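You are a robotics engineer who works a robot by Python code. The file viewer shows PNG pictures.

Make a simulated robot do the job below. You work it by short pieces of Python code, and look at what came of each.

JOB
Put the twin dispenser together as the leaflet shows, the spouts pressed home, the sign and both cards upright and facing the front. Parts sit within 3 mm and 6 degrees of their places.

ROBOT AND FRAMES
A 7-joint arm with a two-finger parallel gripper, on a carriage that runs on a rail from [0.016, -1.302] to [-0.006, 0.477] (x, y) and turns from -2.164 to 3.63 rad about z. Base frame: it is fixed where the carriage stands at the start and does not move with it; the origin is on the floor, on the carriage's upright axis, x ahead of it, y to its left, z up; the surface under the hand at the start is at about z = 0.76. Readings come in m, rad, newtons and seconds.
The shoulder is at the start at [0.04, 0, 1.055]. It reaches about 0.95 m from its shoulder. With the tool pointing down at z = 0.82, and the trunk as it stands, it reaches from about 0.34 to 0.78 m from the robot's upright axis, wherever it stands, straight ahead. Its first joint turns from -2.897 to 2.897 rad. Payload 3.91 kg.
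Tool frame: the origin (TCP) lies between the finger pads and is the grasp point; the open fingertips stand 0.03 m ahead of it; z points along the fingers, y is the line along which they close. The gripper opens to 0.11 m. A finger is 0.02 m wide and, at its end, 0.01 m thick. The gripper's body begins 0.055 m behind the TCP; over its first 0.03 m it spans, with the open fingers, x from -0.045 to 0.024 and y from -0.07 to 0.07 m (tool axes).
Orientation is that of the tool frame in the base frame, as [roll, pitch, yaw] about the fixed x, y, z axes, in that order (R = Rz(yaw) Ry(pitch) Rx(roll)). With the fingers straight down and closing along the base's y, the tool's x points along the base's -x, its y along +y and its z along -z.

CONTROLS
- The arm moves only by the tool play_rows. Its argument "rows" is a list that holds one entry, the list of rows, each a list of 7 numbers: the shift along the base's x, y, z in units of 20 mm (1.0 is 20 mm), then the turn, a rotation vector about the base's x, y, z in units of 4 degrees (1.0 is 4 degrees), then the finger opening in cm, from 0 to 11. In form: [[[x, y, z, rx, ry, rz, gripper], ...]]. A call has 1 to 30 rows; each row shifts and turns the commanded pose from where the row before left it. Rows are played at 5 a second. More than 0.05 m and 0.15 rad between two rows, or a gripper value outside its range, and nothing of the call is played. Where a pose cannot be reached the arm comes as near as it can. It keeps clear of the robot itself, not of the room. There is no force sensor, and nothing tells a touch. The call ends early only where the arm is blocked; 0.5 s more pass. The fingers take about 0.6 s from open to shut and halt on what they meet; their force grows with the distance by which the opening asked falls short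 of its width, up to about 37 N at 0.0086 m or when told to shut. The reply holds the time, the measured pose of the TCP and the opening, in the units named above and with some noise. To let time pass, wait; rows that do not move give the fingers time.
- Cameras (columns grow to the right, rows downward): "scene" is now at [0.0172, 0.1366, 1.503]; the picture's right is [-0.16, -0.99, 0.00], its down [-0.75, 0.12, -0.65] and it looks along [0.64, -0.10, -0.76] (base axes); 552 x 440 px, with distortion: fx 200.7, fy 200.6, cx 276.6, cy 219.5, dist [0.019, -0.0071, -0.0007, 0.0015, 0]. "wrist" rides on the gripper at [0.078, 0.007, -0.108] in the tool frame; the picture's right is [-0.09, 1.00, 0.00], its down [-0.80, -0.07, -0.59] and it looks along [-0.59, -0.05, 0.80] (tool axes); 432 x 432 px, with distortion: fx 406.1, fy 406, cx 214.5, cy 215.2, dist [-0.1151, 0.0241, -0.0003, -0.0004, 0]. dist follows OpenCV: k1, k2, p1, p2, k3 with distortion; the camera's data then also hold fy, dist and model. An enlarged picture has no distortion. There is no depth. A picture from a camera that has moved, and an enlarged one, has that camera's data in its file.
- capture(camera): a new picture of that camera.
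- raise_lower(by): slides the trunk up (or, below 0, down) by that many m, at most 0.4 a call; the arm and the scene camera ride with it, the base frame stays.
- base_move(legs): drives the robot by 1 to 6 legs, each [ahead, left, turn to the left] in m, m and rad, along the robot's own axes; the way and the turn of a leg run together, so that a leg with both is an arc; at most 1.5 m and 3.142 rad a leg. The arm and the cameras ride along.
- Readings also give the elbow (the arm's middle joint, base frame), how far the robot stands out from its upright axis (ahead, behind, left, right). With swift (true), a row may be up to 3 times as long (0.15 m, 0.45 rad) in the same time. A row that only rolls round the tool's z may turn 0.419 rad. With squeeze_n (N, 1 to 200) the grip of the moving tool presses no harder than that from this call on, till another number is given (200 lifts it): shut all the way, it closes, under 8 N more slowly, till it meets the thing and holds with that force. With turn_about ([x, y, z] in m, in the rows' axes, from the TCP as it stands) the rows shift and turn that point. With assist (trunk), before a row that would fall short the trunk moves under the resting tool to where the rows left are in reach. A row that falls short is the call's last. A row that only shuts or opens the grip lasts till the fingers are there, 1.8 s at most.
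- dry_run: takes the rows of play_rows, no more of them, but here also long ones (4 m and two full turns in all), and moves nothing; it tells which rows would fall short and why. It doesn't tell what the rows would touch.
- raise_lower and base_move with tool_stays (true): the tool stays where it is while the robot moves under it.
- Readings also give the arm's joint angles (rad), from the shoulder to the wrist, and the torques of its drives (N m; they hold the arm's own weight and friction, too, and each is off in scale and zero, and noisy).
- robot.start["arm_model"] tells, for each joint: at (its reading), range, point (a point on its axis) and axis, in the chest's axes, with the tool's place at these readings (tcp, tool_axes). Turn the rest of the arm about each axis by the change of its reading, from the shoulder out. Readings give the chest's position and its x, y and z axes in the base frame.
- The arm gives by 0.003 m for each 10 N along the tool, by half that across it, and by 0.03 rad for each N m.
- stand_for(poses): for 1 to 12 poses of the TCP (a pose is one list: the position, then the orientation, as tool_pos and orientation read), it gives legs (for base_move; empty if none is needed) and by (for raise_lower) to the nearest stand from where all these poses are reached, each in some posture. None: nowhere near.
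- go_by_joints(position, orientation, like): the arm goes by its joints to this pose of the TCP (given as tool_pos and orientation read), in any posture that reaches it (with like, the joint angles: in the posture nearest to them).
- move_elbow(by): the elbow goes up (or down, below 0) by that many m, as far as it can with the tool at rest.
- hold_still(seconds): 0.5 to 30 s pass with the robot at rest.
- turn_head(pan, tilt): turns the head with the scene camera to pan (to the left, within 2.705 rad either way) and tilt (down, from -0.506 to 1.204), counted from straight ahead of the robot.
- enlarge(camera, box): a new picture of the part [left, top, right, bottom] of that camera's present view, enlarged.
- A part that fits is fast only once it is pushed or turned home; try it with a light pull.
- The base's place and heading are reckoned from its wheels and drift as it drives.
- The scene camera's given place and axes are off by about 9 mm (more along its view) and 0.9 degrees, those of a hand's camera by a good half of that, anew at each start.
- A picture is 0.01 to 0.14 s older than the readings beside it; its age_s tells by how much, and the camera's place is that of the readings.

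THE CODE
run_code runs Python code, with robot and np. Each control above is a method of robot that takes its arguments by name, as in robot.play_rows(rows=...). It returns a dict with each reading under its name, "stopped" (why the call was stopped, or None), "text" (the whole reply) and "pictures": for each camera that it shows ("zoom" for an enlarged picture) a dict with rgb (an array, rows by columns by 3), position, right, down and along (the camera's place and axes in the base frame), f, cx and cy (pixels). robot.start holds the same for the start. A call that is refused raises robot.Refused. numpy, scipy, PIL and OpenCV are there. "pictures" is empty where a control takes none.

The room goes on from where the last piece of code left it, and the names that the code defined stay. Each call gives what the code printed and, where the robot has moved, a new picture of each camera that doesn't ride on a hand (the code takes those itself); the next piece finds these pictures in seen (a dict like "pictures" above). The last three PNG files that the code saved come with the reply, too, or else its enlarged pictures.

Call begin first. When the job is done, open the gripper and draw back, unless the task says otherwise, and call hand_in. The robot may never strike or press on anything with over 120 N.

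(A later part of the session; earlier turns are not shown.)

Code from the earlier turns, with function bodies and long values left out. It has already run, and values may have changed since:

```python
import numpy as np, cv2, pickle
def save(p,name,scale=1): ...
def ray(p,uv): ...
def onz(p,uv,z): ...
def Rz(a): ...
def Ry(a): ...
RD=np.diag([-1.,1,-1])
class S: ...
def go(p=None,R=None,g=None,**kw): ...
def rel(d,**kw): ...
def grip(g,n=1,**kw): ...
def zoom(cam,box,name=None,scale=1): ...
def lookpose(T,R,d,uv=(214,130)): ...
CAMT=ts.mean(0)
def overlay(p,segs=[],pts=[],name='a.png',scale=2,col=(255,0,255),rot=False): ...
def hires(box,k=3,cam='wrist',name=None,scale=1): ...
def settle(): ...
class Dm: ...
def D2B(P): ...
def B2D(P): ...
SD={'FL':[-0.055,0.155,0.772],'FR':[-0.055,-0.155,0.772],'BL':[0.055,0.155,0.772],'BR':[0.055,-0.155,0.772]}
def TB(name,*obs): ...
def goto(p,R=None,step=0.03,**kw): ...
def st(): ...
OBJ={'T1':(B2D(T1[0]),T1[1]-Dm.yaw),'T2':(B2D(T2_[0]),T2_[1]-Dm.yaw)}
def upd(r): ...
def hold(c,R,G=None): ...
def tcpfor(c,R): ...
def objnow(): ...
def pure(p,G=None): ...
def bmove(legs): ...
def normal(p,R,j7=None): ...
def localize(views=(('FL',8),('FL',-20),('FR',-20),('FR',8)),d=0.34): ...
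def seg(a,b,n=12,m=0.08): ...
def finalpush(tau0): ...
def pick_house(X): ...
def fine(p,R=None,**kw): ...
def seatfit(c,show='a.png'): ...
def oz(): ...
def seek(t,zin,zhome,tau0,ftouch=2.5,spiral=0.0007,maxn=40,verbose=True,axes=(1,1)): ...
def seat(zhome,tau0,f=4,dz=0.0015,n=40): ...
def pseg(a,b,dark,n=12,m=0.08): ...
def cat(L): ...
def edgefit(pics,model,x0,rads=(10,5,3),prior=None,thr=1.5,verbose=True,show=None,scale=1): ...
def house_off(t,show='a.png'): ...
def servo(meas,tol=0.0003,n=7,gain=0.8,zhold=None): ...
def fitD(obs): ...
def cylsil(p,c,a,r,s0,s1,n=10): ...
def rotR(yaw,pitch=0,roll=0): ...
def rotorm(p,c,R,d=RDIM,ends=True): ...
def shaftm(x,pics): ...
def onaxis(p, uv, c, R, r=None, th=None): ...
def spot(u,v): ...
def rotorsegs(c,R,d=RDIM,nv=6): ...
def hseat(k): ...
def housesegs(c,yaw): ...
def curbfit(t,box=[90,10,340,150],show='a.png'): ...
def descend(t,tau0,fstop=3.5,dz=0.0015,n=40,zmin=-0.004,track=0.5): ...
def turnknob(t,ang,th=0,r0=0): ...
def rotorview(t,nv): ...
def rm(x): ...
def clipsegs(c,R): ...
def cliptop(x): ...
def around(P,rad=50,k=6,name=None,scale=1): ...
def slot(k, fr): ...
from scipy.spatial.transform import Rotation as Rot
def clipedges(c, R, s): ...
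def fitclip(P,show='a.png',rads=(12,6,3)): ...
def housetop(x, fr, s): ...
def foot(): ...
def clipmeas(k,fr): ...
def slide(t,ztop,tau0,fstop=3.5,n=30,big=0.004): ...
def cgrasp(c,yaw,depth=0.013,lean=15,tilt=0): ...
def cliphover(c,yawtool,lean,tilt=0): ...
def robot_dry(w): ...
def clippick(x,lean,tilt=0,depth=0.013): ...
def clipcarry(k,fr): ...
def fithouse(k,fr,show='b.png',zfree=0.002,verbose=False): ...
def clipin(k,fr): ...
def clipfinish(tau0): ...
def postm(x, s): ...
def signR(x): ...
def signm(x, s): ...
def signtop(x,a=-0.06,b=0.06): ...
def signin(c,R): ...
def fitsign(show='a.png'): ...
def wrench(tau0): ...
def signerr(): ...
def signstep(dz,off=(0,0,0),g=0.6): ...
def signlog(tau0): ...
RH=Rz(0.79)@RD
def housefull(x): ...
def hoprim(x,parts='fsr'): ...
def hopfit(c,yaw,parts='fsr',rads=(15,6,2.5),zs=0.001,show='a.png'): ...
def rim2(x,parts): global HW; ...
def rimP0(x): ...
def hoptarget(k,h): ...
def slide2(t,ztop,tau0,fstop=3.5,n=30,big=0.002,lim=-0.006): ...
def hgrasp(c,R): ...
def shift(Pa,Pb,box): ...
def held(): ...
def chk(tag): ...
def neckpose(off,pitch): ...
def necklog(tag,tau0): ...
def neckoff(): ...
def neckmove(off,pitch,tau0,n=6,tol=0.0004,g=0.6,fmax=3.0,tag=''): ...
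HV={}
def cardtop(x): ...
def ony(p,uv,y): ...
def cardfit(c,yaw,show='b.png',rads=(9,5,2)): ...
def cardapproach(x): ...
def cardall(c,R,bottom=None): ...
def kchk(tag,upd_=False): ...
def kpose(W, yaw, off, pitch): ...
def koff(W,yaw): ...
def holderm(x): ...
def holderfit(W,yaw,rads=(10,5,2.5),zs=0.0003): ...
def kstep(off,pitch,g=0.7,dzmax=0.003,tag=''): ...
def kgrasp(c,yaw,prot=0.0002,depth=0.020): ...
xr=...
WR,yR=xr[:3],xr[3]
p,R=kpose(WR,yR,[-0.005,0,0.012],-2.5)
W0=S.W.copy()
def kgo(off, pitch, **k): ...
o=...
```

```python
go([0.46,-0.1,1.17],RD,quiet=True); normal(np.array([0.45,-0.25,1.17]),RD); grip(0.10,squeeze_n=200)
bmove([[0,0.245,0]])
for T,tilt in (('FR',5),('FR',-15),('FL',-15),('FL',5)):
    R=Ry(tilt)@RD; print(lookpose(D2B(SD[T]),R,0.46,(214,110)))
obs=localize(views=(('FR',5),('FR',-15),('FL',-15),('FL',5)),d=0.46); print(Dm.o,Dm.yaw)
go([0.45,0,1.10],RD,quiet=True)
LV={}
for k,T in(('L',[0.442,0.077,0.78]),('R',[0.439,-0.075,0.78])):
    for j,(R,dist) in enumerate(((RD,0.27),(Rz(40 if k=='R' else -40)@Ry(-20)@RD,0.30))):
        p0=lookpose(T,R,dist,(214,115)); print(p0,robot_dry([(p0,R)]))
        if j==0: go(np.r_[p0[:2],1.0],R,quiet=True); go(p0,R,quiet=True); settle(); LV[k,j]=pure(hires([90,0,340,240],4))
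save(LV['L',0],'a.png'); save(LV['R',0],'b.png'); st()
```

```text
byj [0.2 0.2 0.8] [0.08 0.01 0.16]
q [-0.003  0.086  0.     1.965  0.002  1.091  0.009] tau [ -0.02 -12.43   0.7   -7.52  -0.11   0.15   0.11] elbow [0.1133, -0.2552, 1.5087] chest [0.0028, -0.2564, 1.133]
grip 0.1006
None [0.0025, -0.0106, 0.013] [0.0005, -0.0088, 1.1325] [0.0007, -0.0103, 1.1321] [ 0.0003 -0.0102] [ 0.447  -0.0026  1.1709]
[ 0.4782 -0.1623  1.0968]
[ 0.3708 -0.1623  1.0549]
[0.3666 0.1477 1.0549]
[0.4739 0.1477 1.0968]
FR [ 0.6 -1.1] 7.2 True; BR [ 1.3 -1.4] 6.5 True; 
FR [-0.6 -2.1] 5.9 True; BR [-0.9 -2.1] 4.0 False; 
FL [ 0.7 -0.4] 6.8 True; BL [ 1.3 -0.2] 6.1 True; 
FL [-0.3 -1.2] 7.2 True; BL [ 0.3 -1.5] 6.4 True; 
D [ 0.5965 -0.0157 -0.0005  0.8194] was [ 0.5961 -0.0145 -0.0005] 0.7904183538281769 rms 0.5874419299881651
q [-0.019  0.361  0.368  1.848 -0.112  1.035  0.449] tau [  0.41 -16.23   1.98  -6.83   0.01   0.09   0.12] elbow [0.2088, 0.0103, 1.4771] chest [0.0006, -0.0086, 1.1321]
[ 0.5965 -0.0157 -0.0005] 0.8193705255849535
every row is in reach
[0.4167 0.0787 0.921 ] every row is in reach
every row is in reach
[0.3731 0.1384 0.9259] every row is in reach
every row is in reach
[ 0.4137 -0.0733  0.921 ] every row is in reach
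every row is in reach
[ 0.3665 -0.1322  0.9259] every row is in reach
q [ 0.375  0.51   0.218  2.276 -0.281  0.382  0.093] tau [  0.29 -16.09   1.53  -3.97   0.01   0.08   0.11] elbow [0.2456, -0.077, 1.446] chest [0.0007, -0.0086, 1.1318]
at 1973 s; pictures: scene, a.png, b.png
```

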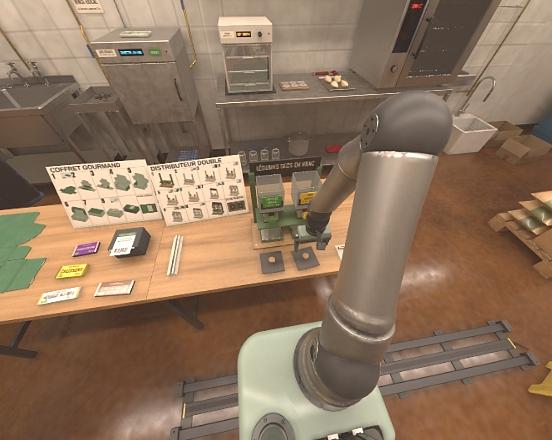

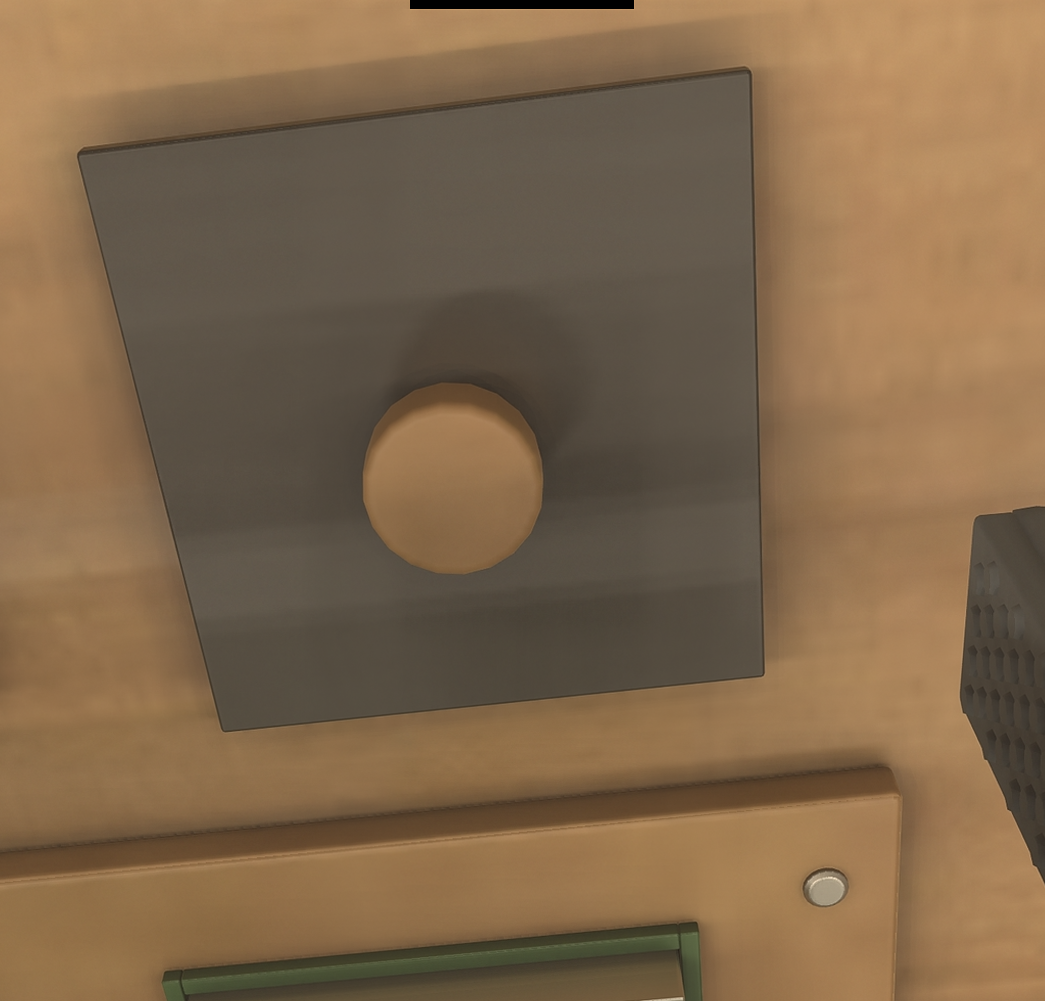

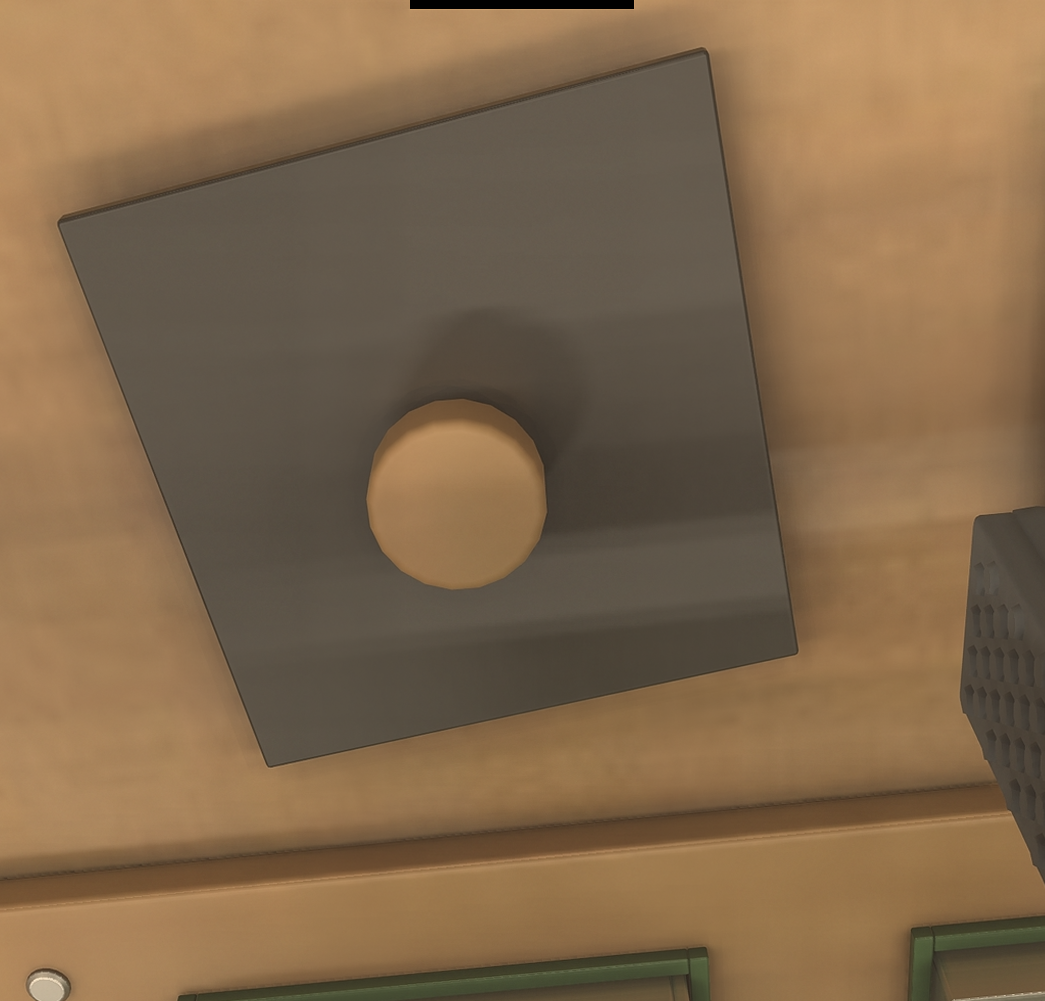

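```python
go([0.43,-0.2,1.0],RD,quiet=True); normal(np.array([0.44,-0.28,0.98]),Rz(90)@RD)
R=Rz(90)@Ry(-42)@RD; T=np.array([0.439,-0.09,0.772]); p0=lookpose(T,R,0.33,(214,185)); print(p0,p0+R@CAMT,robot_dry([(p0,R)]))
go(p0,R,quiet=True); settle(); LV['R',1]=pure(hires([120,130,310,240],6,name='a.png')); st()
```

```text
byj [-0.3 -2.2  0.7] [ 0.21  0.09 -0.12]
q [ 0.635  0.538  0.028  1.918 -0.019  0.689 -2.152] tau [  0.65 -18.23   0.81  -5.96  -0.06  -0.04   0.13] elbow [0.226, -0.1414, 1.4418] chest [0.0006, -0.0087, 1.132]
every row is in reach
[ 0.4308 -0.2766  0.834 ] [ 0.423  -0.407   0.8622] every row is in reach
q [ 1.011  1.1    0.276  1.548  0.269  1.079 -2.567] tau [  0.06 -24.16   3.43  -4.     0.35   0.61   0.09] elbow [0.2432, -0.3007, 1.2735] chest [-0.0003, -0.0095, 1.1338]
at 1980 s; pictures: scene, a.png
```

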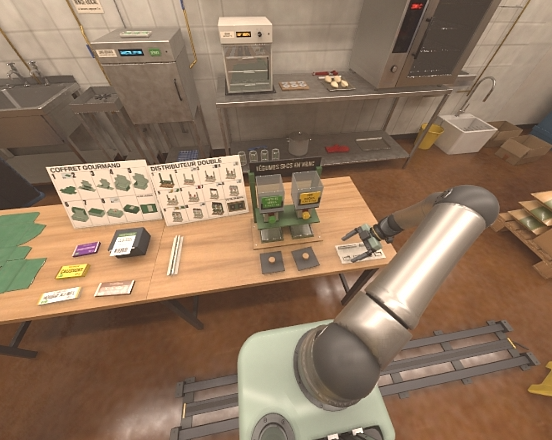

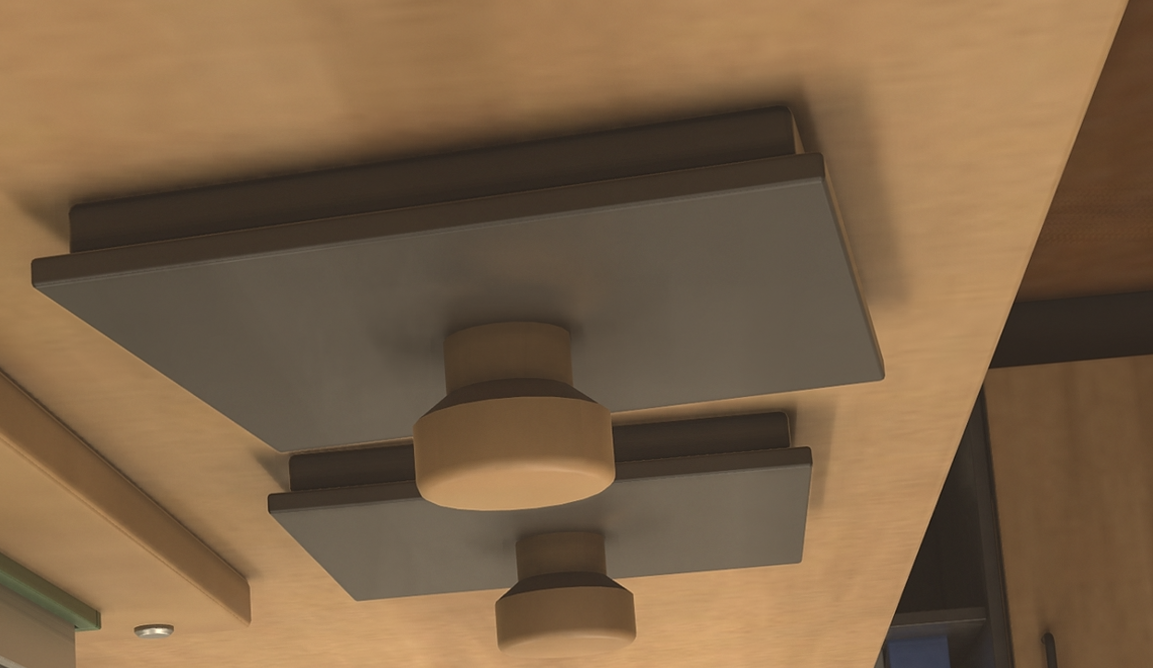

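```python
A,B=LV['R',0],LV['R',1]
a=TB('near R corner top',(A,(59,225)),(B,(824,177))); b=TB('far R corner top',(A,(269,767)),(B,(33,287))); c=TB('near L corner top',(A,(709,53)),(B,(885,378)))
for z in(0.7697,0.7707,0.7717,0.7727):
    Q=onz(A,np.array([(58,225),(709,52),(799,653),(268,768)],float),z); print(z,Q.mean(0),[round(np.linalg.norm(Q[i]-Q[i-1])*1000,1) for i in range(4)])
Qp=onz(B,np.array([(70,205),(791,104)],float),0.7597); print('plug',Qp,np.linalg.norm(Qp[0]-Qp[1]))
LID={}
for k,uv in(('L',[(78,157),(751,71),(765,676),(223,732)]),('R',[(58,225),(709,52),(799,653),(268,768)])):
    Q=onz(LV[k,0],np.array(uv,float),0.7717); e=Q[2]+Q[3]-Q[0]-Q[1]; LID[k]=np.r_[Q.mean(0),np.degrees(np.arctan2(e[1],e[0]))]; print(k,LID[k],[round(np.linalg.norm(Q[i]-Q[i-1])*1000,1) for i in range(4)])
def onv(p,uv,c):
    n=(c-p['position'])*[1,1,0]; n/=np.linalg.norm(n); d=np.atleast_2d(ray(p,np.array(uv,float))); return p['position']+d*(((c-p['position'])@n)/(d@n))[:,None]
K=onv(B,[(413,427),(611,411),(416,479),(615,468),(445,338),(570,331)],LID['R'][:3]); print(np.round(K*1000,1),np.linalg.norm(K[0]-K[1]),np.linalg.norm(K[4]-K[5]))
rel([0,0,0.1],quiet=True); go([0.44,-0.28,1.05],Rz(90)@RD,quiet=True); go([0.44,-0.15,1.18],RD,quiet=True); normal(np.array([0.48,-0.09,1.19]),RD)
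RIM={}; ims=[]
for k,s in(('R',-1),('L',1)):
    c=D2B(np.array([0.014,s*0.075,1.0762])); go(c+[-0.012,0,0.11],RH,quiet=True); settle()
    x,P=hopfit(c,0.8,rads=(7,4,2),zs=0.0006,show={'L':'a.png','R':'b.png'}[k]); RIM[k]=x; print(k,np.round(B2D(x[:3])*1000,1),x[3]-Dm.yaw)
```

```text
near R corner top [ 397.3 -131.4  770.7] [[-1.2, -3.7], [-4.3, 1.4]]
far R corner top [ 495.6 -117.5  770.9] [[-0.1, -1.8], [-2.3, 1.5]]
near L corner top [383.3 -32.8 770.8] [[-0.6, -3.8], [-3.0, 0.9]]
0.7697 [ 0.4404 -0.0753  0.7697] [np.float64(99.9), np.float64(100.2), np.float64(99.9), np.float64(100.3)]
0.7707 [ 0.44   -0.0752  0.7707] [np.float64(99.5), np.float64(99.8), np.float64(99.6), np.float64(100.0)]
0.7717 [ 0.4397 -0.0752  0.7717] [np.float64(99.1), np.float64(99.5), np.float64(99.2), np.float64(99.6)]
0.7727 [ 0.4393 -0.0751  0.7727] [np.float64(98.7), np.float64(99.1), np.float64(98.8), np.float64(99.2)]
plug [[ 0.4908 -0.1155  0.7597]
 [ 0.3995 -0.1277  0.7597]] 0.09206332848761724
L [0.4421 0.0758 0.7717 0.8265] [np.float64(99.1), np.float64(99.3), np.float64(99.6), np.float64(99.6)]
R [ 0.4397 -0.0752  0.7717  7.9334] [np.float64(99.1), np.float64(99.5), np.float64(99.2), np.float64(99.6)]
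[[453.2 -76.1 782.7]
 [425.3 -74.3 782.4]
 [453.2 -76.1 790.2]
 [425.4 -74.3 790.7]
 [447.9 -75.7 770.1]
 [430.2 -74.6 770.4]] 0.027888362147161217 0.017702765643372073
byj [ 0.6 -0.2  0.4] [-0.08  0.1   0.07]
q [ 0.243  0.171  0.056  1.801 -0.012  1.171 -0.171] tau [  0.48 -14.16   0.9   -7.65   0.07  -0.04   0.05] elbow [0.1395, -0.0309, 1.5013] chest [-0.0003, -0.0096, 1.1338]
fit [ 0.6099 -0.0901  1.0768  1.0985] n 49 med mm 0.046 inl 0.98
R [  12.4  -74.6 1077.3] 0.2791717215270484
fit [0.6083 0.0587 1.0771 0.8753] n 48 med mm 0.05 inl 1.0
L [  12.9   74.2 1077.6] 0.055980585400443816
at 1991 s; pictures: scene, b.png, a.png
```

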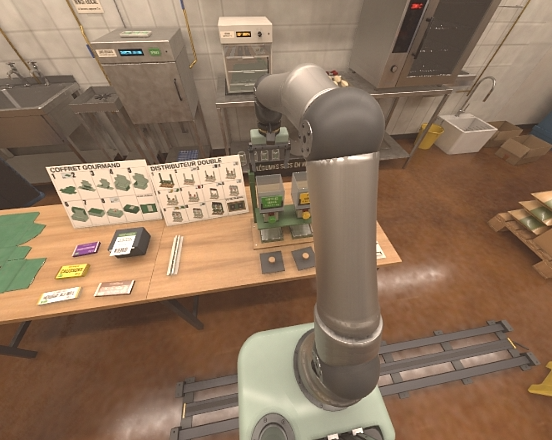

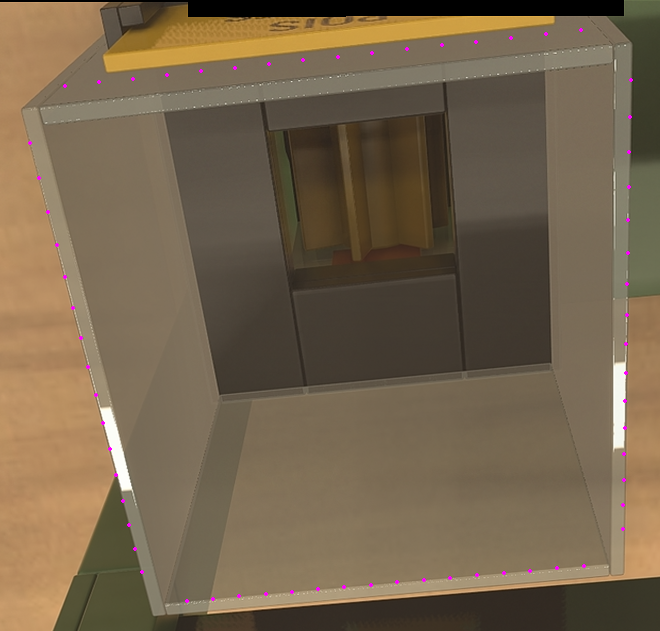

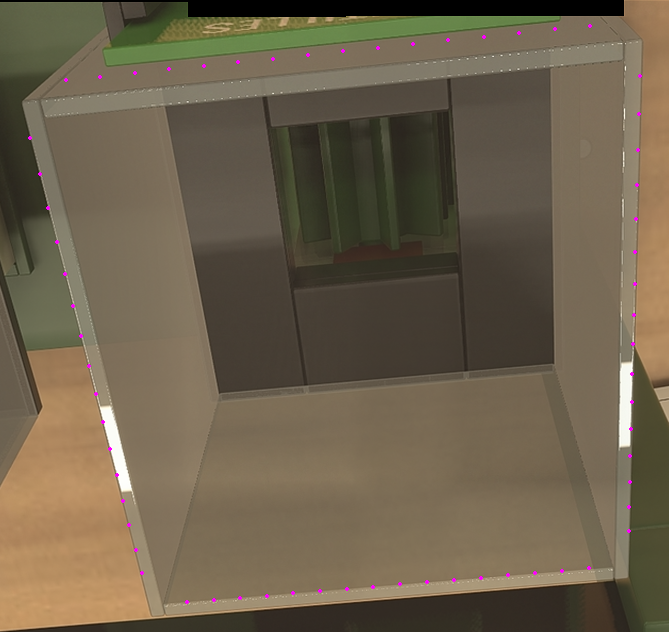

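```python
def rimm(x):
    R=Rz(x[3]); c=np.array(x[:3]); P=lambda a,b,h=0:c+R@[a,b,h]; L=[]
    for o in(0.0499,0.0471):
        for g in(1,-1): L+=[seg(P(g*o,-0.045),P(g*o,0.045),14),seg(P(-0.045,g*o),P(0.045,g*o),14)]
    return cat(L)
def rimfit(c,yaw,show='a.png',rads=(8,4,2)):
    P=pure(hires([40,0,400,262],3.5))
    return edgefit([P],lambda x:[rimm(x)],np.r_[c,yaw],rads=rads,prior=[0.002,0.002,0.001,1],show=show,scale=0.9),P
for k in 'LR':
    xsx=[]; c=RIM[k][:3]+[0.003,0,0]
    for d in([-0.012,0,0.11],[-0.015,0,0.12]):
        go(c+d,RH,quiet=True); settle(); x,P=rimfit(c,RIM[k][3],show={'L':'a.png','R':'b.png'}[k]); xsx.append(x)
    RIM[k]=np.mean(xsx,0); print(k,np.round(B2D(RIM[k][:3])*1000,1),RIM[k][3]-Dm.yaw)
print(OBJ['seatL'],OBJ['seatR'],OBJ['HL'],OBJ['HR'])
```

```text
fit [0.6108 0.0594 1.0784 0.8071] n 111 med mm 0.108 inl 1.0
fit [0.6108 0.0585 1.0784 0.7967] n 112 med mm 0.1 inl 0.98
L [  15.4   74.4 1078.9] -0.01748944790640361
fit [ 0.6122 -0.0907  1.0779  1.1033] n 112 med mm 0.097 inl 0.99
fit [ 0.6121 -0.0902  1.078   1.1905] n 112 med mm 0.097 inl 0.97
R [  14.6  -75.  1078.5] 0.327547081102193
[0.0144 0.075  0.8835] [ 0.0142 -0.0748  0.8835] [0.0149 0.0755 0.8847] [ 0.0143 -0.0756  0.8847]
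at 1997 s; pictures: scene, a.png, b.png
```

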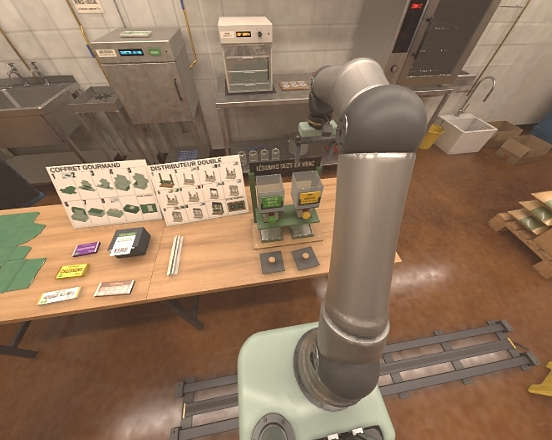

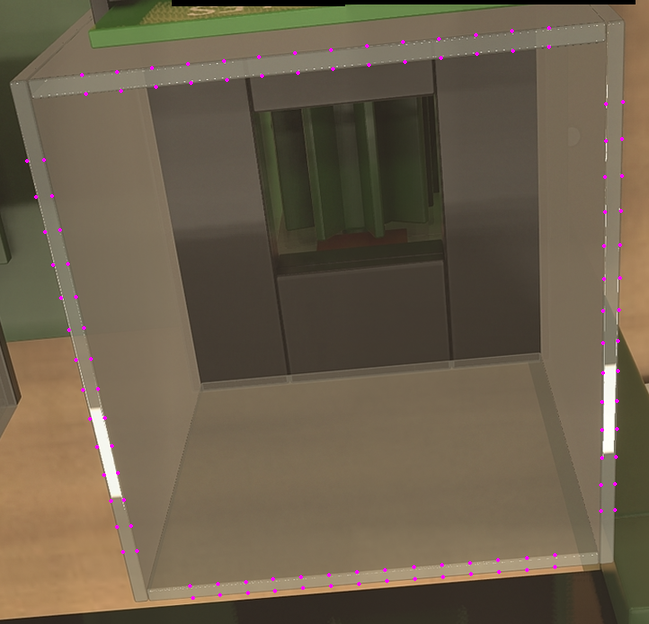

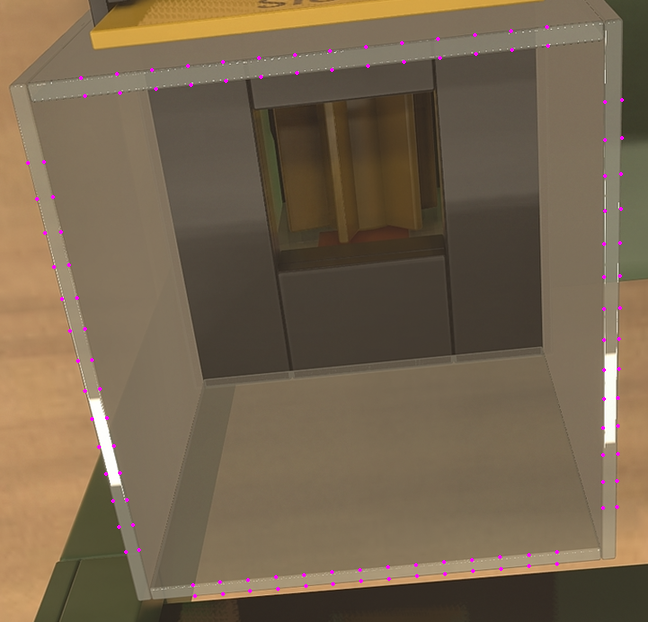

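```python
def lidm(c,R,rear=True):
    P=lambda a,b,h=0:c+R@[a,b,h]; o=0.0498; L=[seg(P(-o,-o,-0.0036),P(-o,o,-0.0036),20,0.04)]
    for g in(1,-1):
        L+=[seg(P(-o,g*o,-0.0003),P(o if rear else 0.03,g*o,-0.0003),16,0.04)]
        if rear: L+=[seg(P(o,g*0.03,-0.0003),P(o,g*o,-0.0003),6,0.1)]
    return cat(L)
def lidpick(k):
    c=np.r_[LID[k][:2]+[0.0003,0],0.7707]; yaw=LID[k][3]; Rg=Rz(yaw)@RD
    go([0.46,S.cp[1],1.19],RD,quiet=True); go(c+[0,0,0.25],Rg,quiet=True); grip(0.05); go(c+[0,0,0.08],Rg,quiet=True); settle()
    P=pure(hires([30,0,400,262],3.5))
    x=edgefit([P],lambda x:[lidm(x[:3],Rz(x[3]))],np.r_[c,yaw],rads=(14,7,3),prior=[0.002,0.002,0.0003,1],show='c.png',scale=0.8)
    c=np.r_[x[:2],0.7705]; Rg=Rz(x[3])@RD
    go(c+[0,0,0.05],Rg,quiet=True); goto(c+[0,0,0.036],Rg,step=0.01); G0=(S.p.copy(),S.R.copy())
    grip(0.033); grip(0.0,squeeze_n=20); settle(); settle(); print('w',S.w); hold(c,Rz(x[3]),G0); S.To[1]=-0.0003
    rel([0,0,0.004],quiet=True); rel([0,0,0.008],quiet=True); upd(robot.hold_still(seconds=1.5)); lchk('lift',True)
def lchk(tag,upd_=False):
    P=pure(hires([20,0,410,262],3.5)); Pt=pure(P,(np.zeros(3),RD)); c0=RD@S.To; R0=RD@S.Ro
    f=lambda x:(c0+x[:3],R0@Rot.from_rotvec(np.radians(x[3:])).as_matrix())
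    x=edgefit([Pt],lambda x:[lidm(*f(x))],np.zeros(6),rads=(16,8,3),prior=[0.001,0.0005,0.001,0.3,0.5,1],show='b.png',scale=0.9,verbose=False)
    print(tag,np.round(x[:3]*1000,2),np.round(x[3:],2),S.w)
    if upd_: hold(*f(x),(np.zeros(3),RD))
    return x
lidpick('L')
```

```text
grip 0.0504
fit [0.4412 0.0759 0.7714 0.8363] n 37 med mm 0.047 inl 0.97
fine err [-0.13  0.08  0.6 ] [ 0.21 -0.13 -0.05] cmd off [-0.9  1.3  0.2] w 0.0504
grip 0.0335
grip 0.0267
w 0.0267
in hand [-0.  -0.2 36.6]
lift [0.26 0.02 1.43] [ 0.17 -0.37 -0.1 ] 0.0267
in hand [-0.3 -0.3 35.2]
at 2011 s; pictures: scene, c.png, b.png
```

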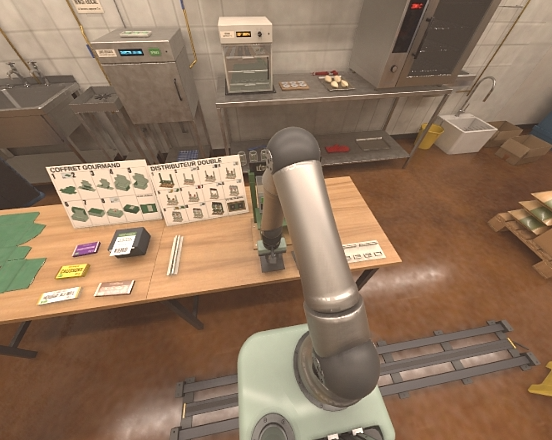

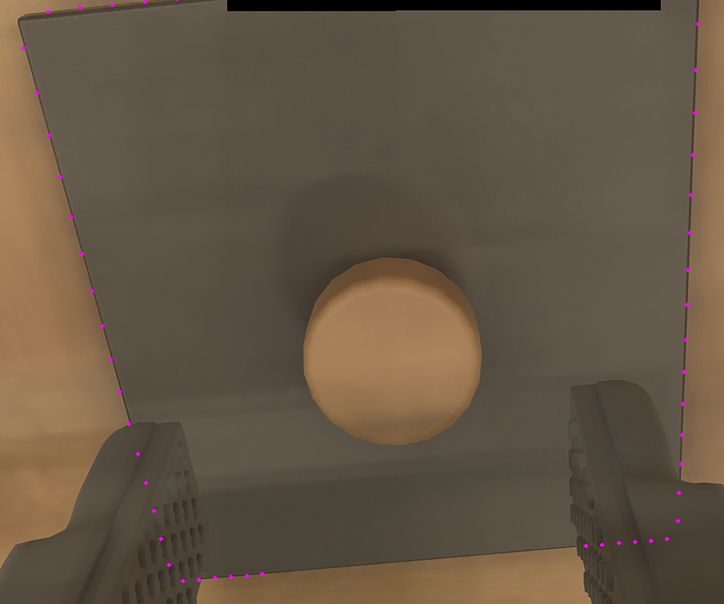

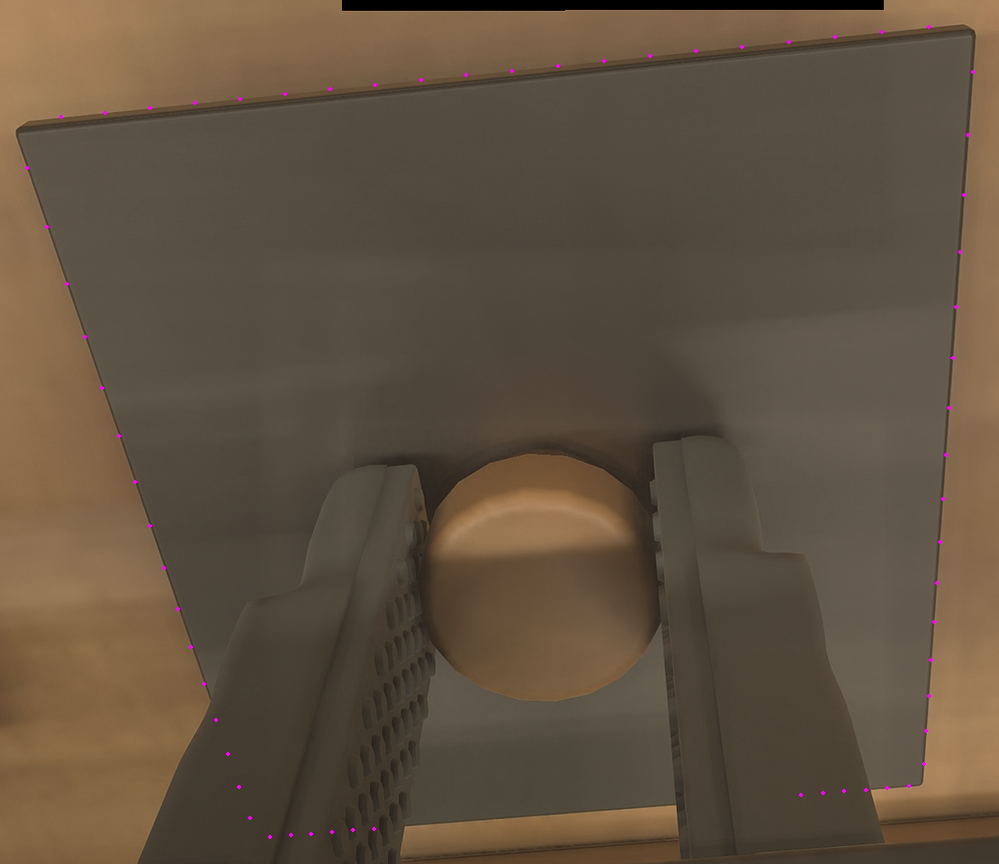

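```python
LH=0.0108
def lidcarry(k):
    t=RIM[k]; go([0.43,S.cp[1],0.90],quiet=True,step=0.015); lchk('a'); go([0.44,t[1],1.155],RH,quiet=True,step=0.02); lchk('b')
    p,R=tcpfor(t[:3]+[0,0,LH+0.025],Rz(t[3])); go(p,R,quiet=True,step=0.015); settle()
    p,R=tcpfor(t[:3]+[0,0,LH+0.008],Rz(t[3])); goto(p,R,step=0.01); lchk('over',True); st()
    P=pure(hires([20,0,410,262],3.5))
    overlay(P,[(t[:3]+Rz(t[3])@[-0.05,-0.05,0],t[:3]+Rz(t[3])@[-0.05,0.05,0])],name='a.png',scale=0.9)
lidcarry('L'); z=zoom('scene',[240,150,330,220],'c.png',1.5)
```

```text
a [ 0.   -0.02 -0.03] [0.16 0.08 0.01] 0.0267
b [ 0.02 -0.02 -0.03] [0.17 0.08 0.01] 0.0267
fine err [-1.05 -0.16 -0.53] [ 0.09 -0.21  0.06] cmd off [0.  1.4 0.3] w 0.0267
over [0.   0.02 0.08] [ 0.01 -0.02  0.02] 0.0267
in hand [-0.3 -0.3 35.1]
q [-0.054  0.538  0.077  1.429 -0.04   1.176  0.133] tau [  0.29 -21.1    1.31  -8.05   0.07  -0.05   0.04] elbow [0.2679, 0.0098, 1.4393] chest [-0.0007, -0.0094, 1.1328]
at 2023 s; pictures: scene, b.png, a.png, c.png
```

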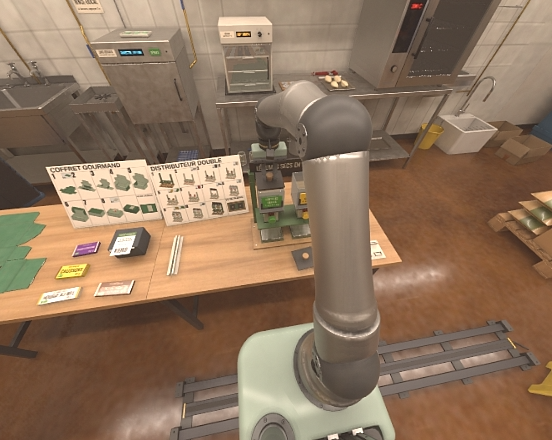

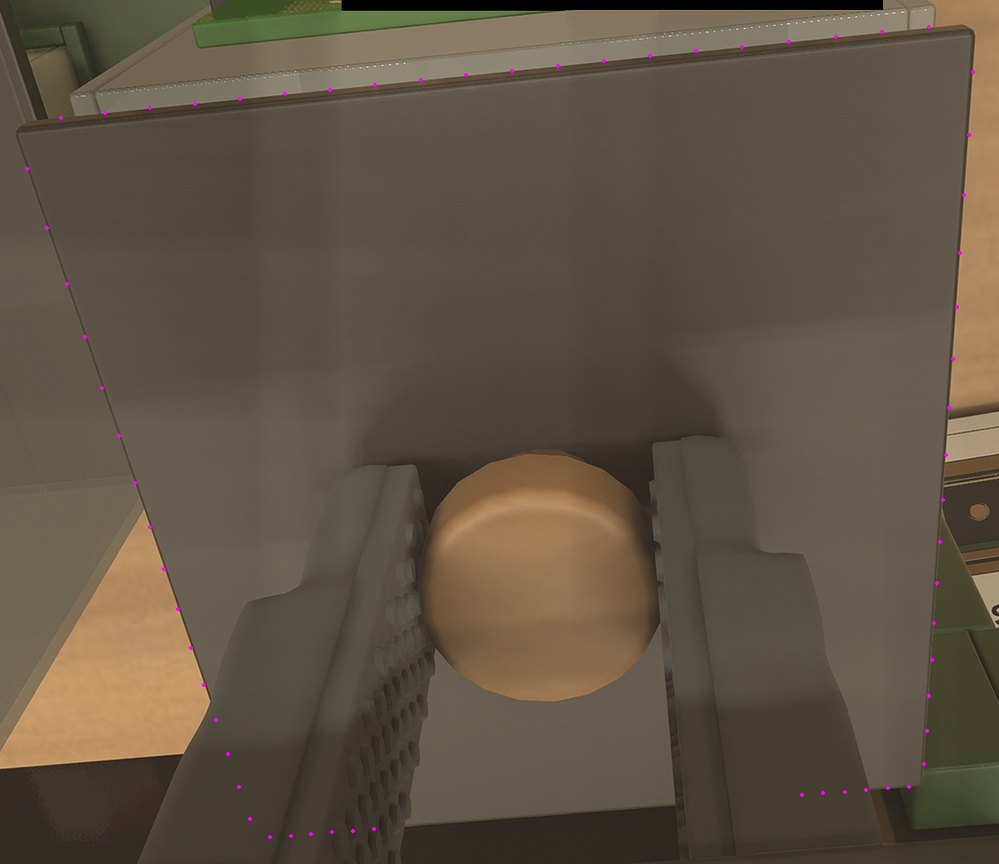

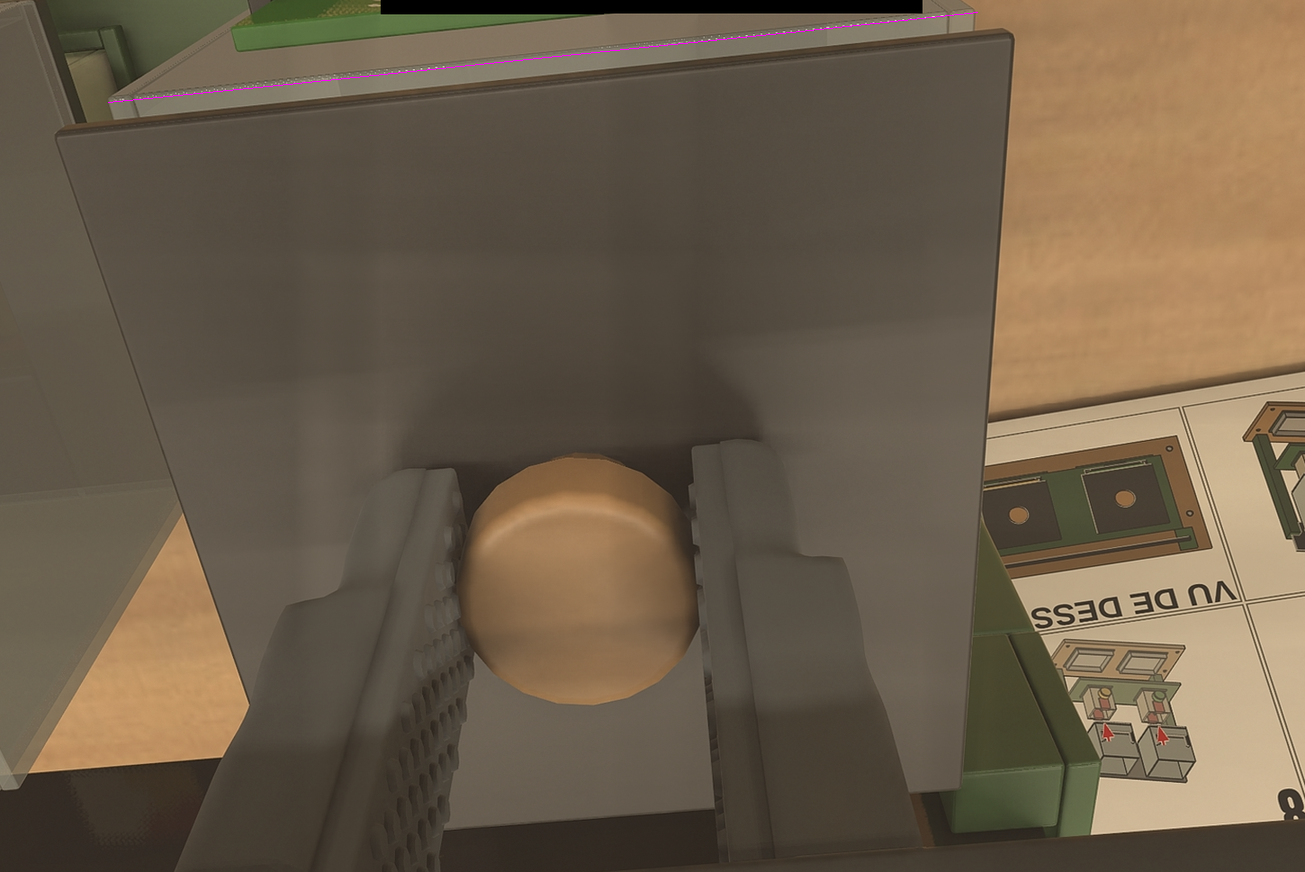

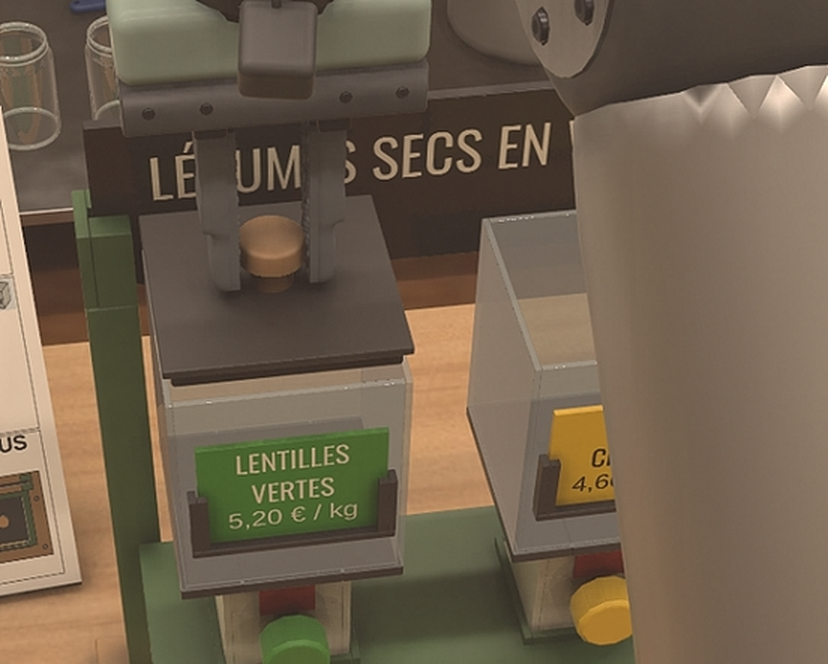

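```python
def lidin(k):
    t=RIM[k]; e=t[:2]-objnow()[0][:2]; rel(np.r_[e*0.7,-0.003],quiet=True); rel([0,0,-0.002],quiet=True); tau0=S.tau.copy()
    ok=seek(t,t[2]+LH-0.0035,t[2]+LH,tau0,ftouch=2.0,spiral=0.0006,maxn=25); print(ok); lchk('seek')
    if ok: h=slide2(t,t[2]+0.0037,tau0,fstop=3.0,lim=-0.002); lchk('down')
    return ok
ok=lidin('L'); z=zoom('scene',[245,160,305,210],'c.png',1.5)
```

```text
[(0.1, 0.2, 2.3, 0.0), (0.4, -0.7, 1.6, -0.2), (0.4, -0.7, 1.6, -0.8), (0.6, 0.4, 0.6, -0.8), (0.6, 0.4, 0.6, -0.3), (-0.4, -0.6, -0.8, -0.7), (0.1, 0.3, -0.2, 0.0), (-0.1, 0.4, -1.8, -0.0), (-0.1, 0.4, -1.8, 0.3), (-0.0, 0.5, -3.4, 0.1), (-0.1, -0.5, -4.0, -0.1)]
True
seek [ 0.02  0.02 -0.06] [-0.03 -0.07 -0.01] 0.0267
[(3.1, [-0.1, -0.5], [0, 0, 0]), (0.9, [-0.6, -0.5], [0, 0, -1]), (0.9, [-0.2, -0.5], [0, 0, 0]), (0.1, [-0.3, 0.1], [0, -1, 3]), (0.1, [0.1, 0.2], [0, 0, 6])]
down [-0.08 -0.2   0.21] [ 0.13  0.51 -0.  ] 0.0267
at 2030 s; pictures: scene, b.png, c.png
```

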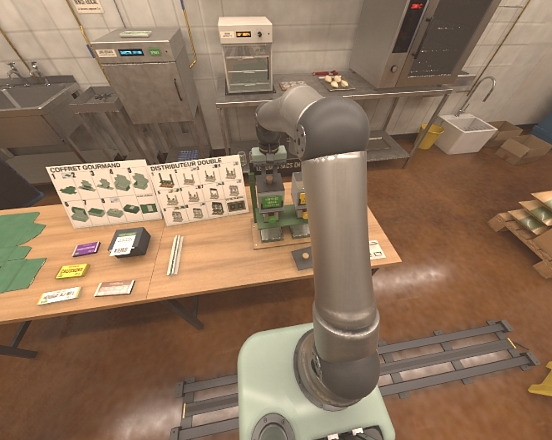

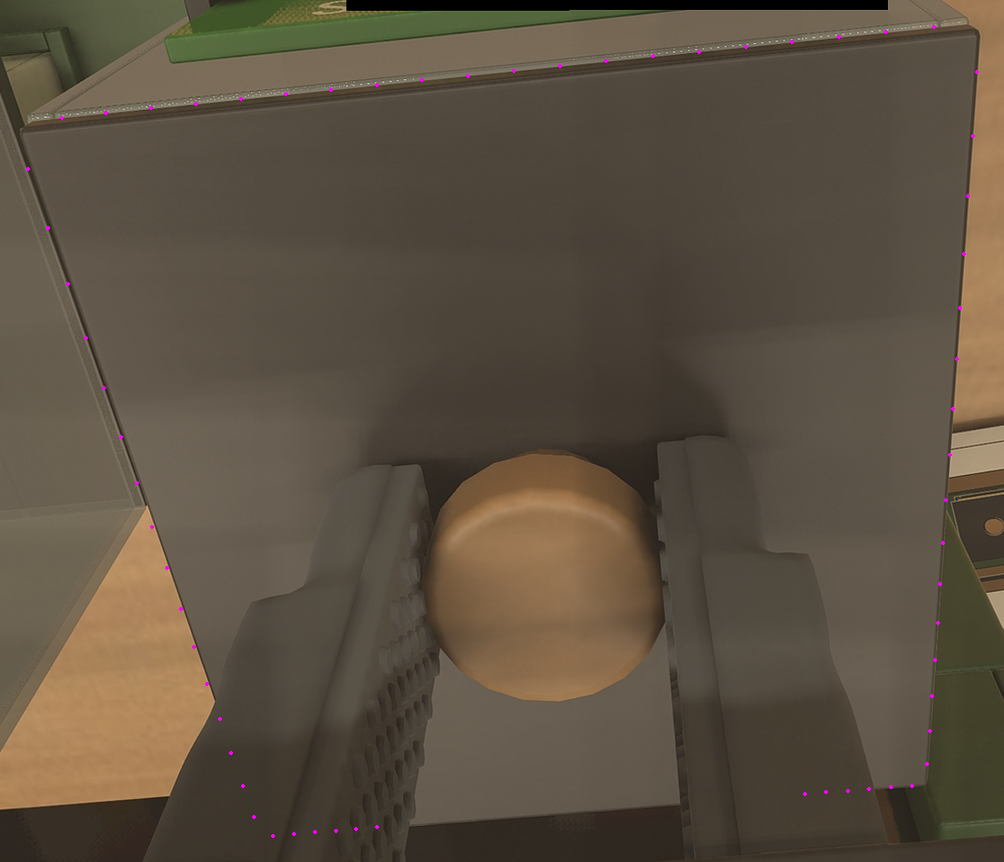

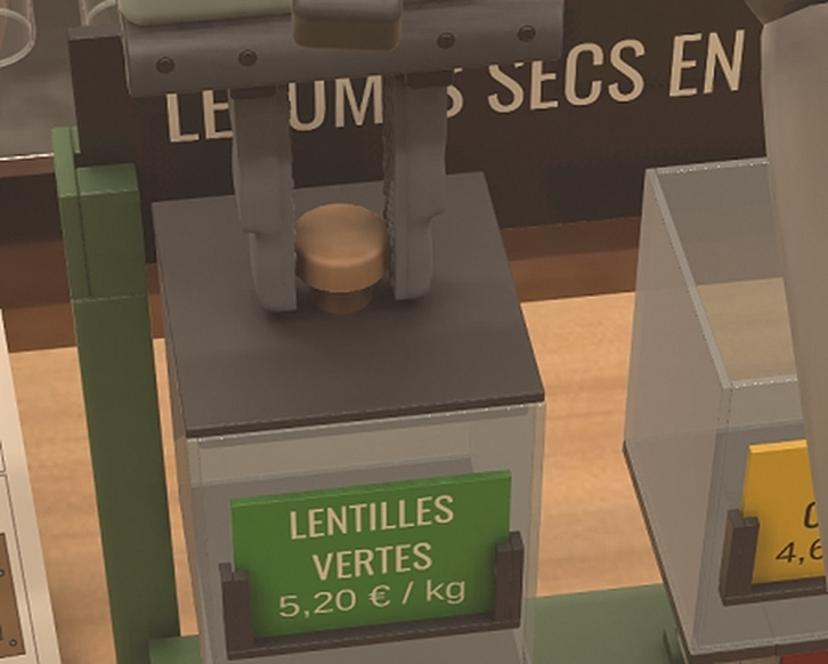

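```python
rel([0,0,0.003],quiet=True); rel([-0.0011,0,0],quiet=True); settle(); print(np.round((objnow()[0]-RIM['L'][:3])*1000,1))
rel([0,0,-0.001],quiet=True); settle(); print(np.round((objnow()[0]-RIM['L'][:3])*1000,1))
grip(0.05); settle(); P=pure(hires([20,0,410,262],3.5,name='a.png',scale=0.8))
rel([0,0,0.03],quiet=True); rel([0,0,0.04],quiet=True)
lidpick('R')
```

```text
[-1.   0.5  4.4]
[-1.6  0.   3.9]
grip 0.0496
grip 0.0496
fit [ 0.4398 -0.0752  0.7713  7.9353] n 35 med mm 0.026 inl 0.94
fine err [-0.25  0.33 -0.2 ] [-0.1   0.02 -0.11] cmd off [-2.4  0.4 -0.5] w 0.0496
grip 0.0331
grip 0.0267
w 0.0266
in hand [-0.2 -0.3 35.8]
lift [-0.03  0.07  1.21] [-0.16 -0.08  0.02] 0.0266
in hand [-0.2 -0.2 34.6]
at 2049 s; pictures: scene, a.png, c.png, b.png
```

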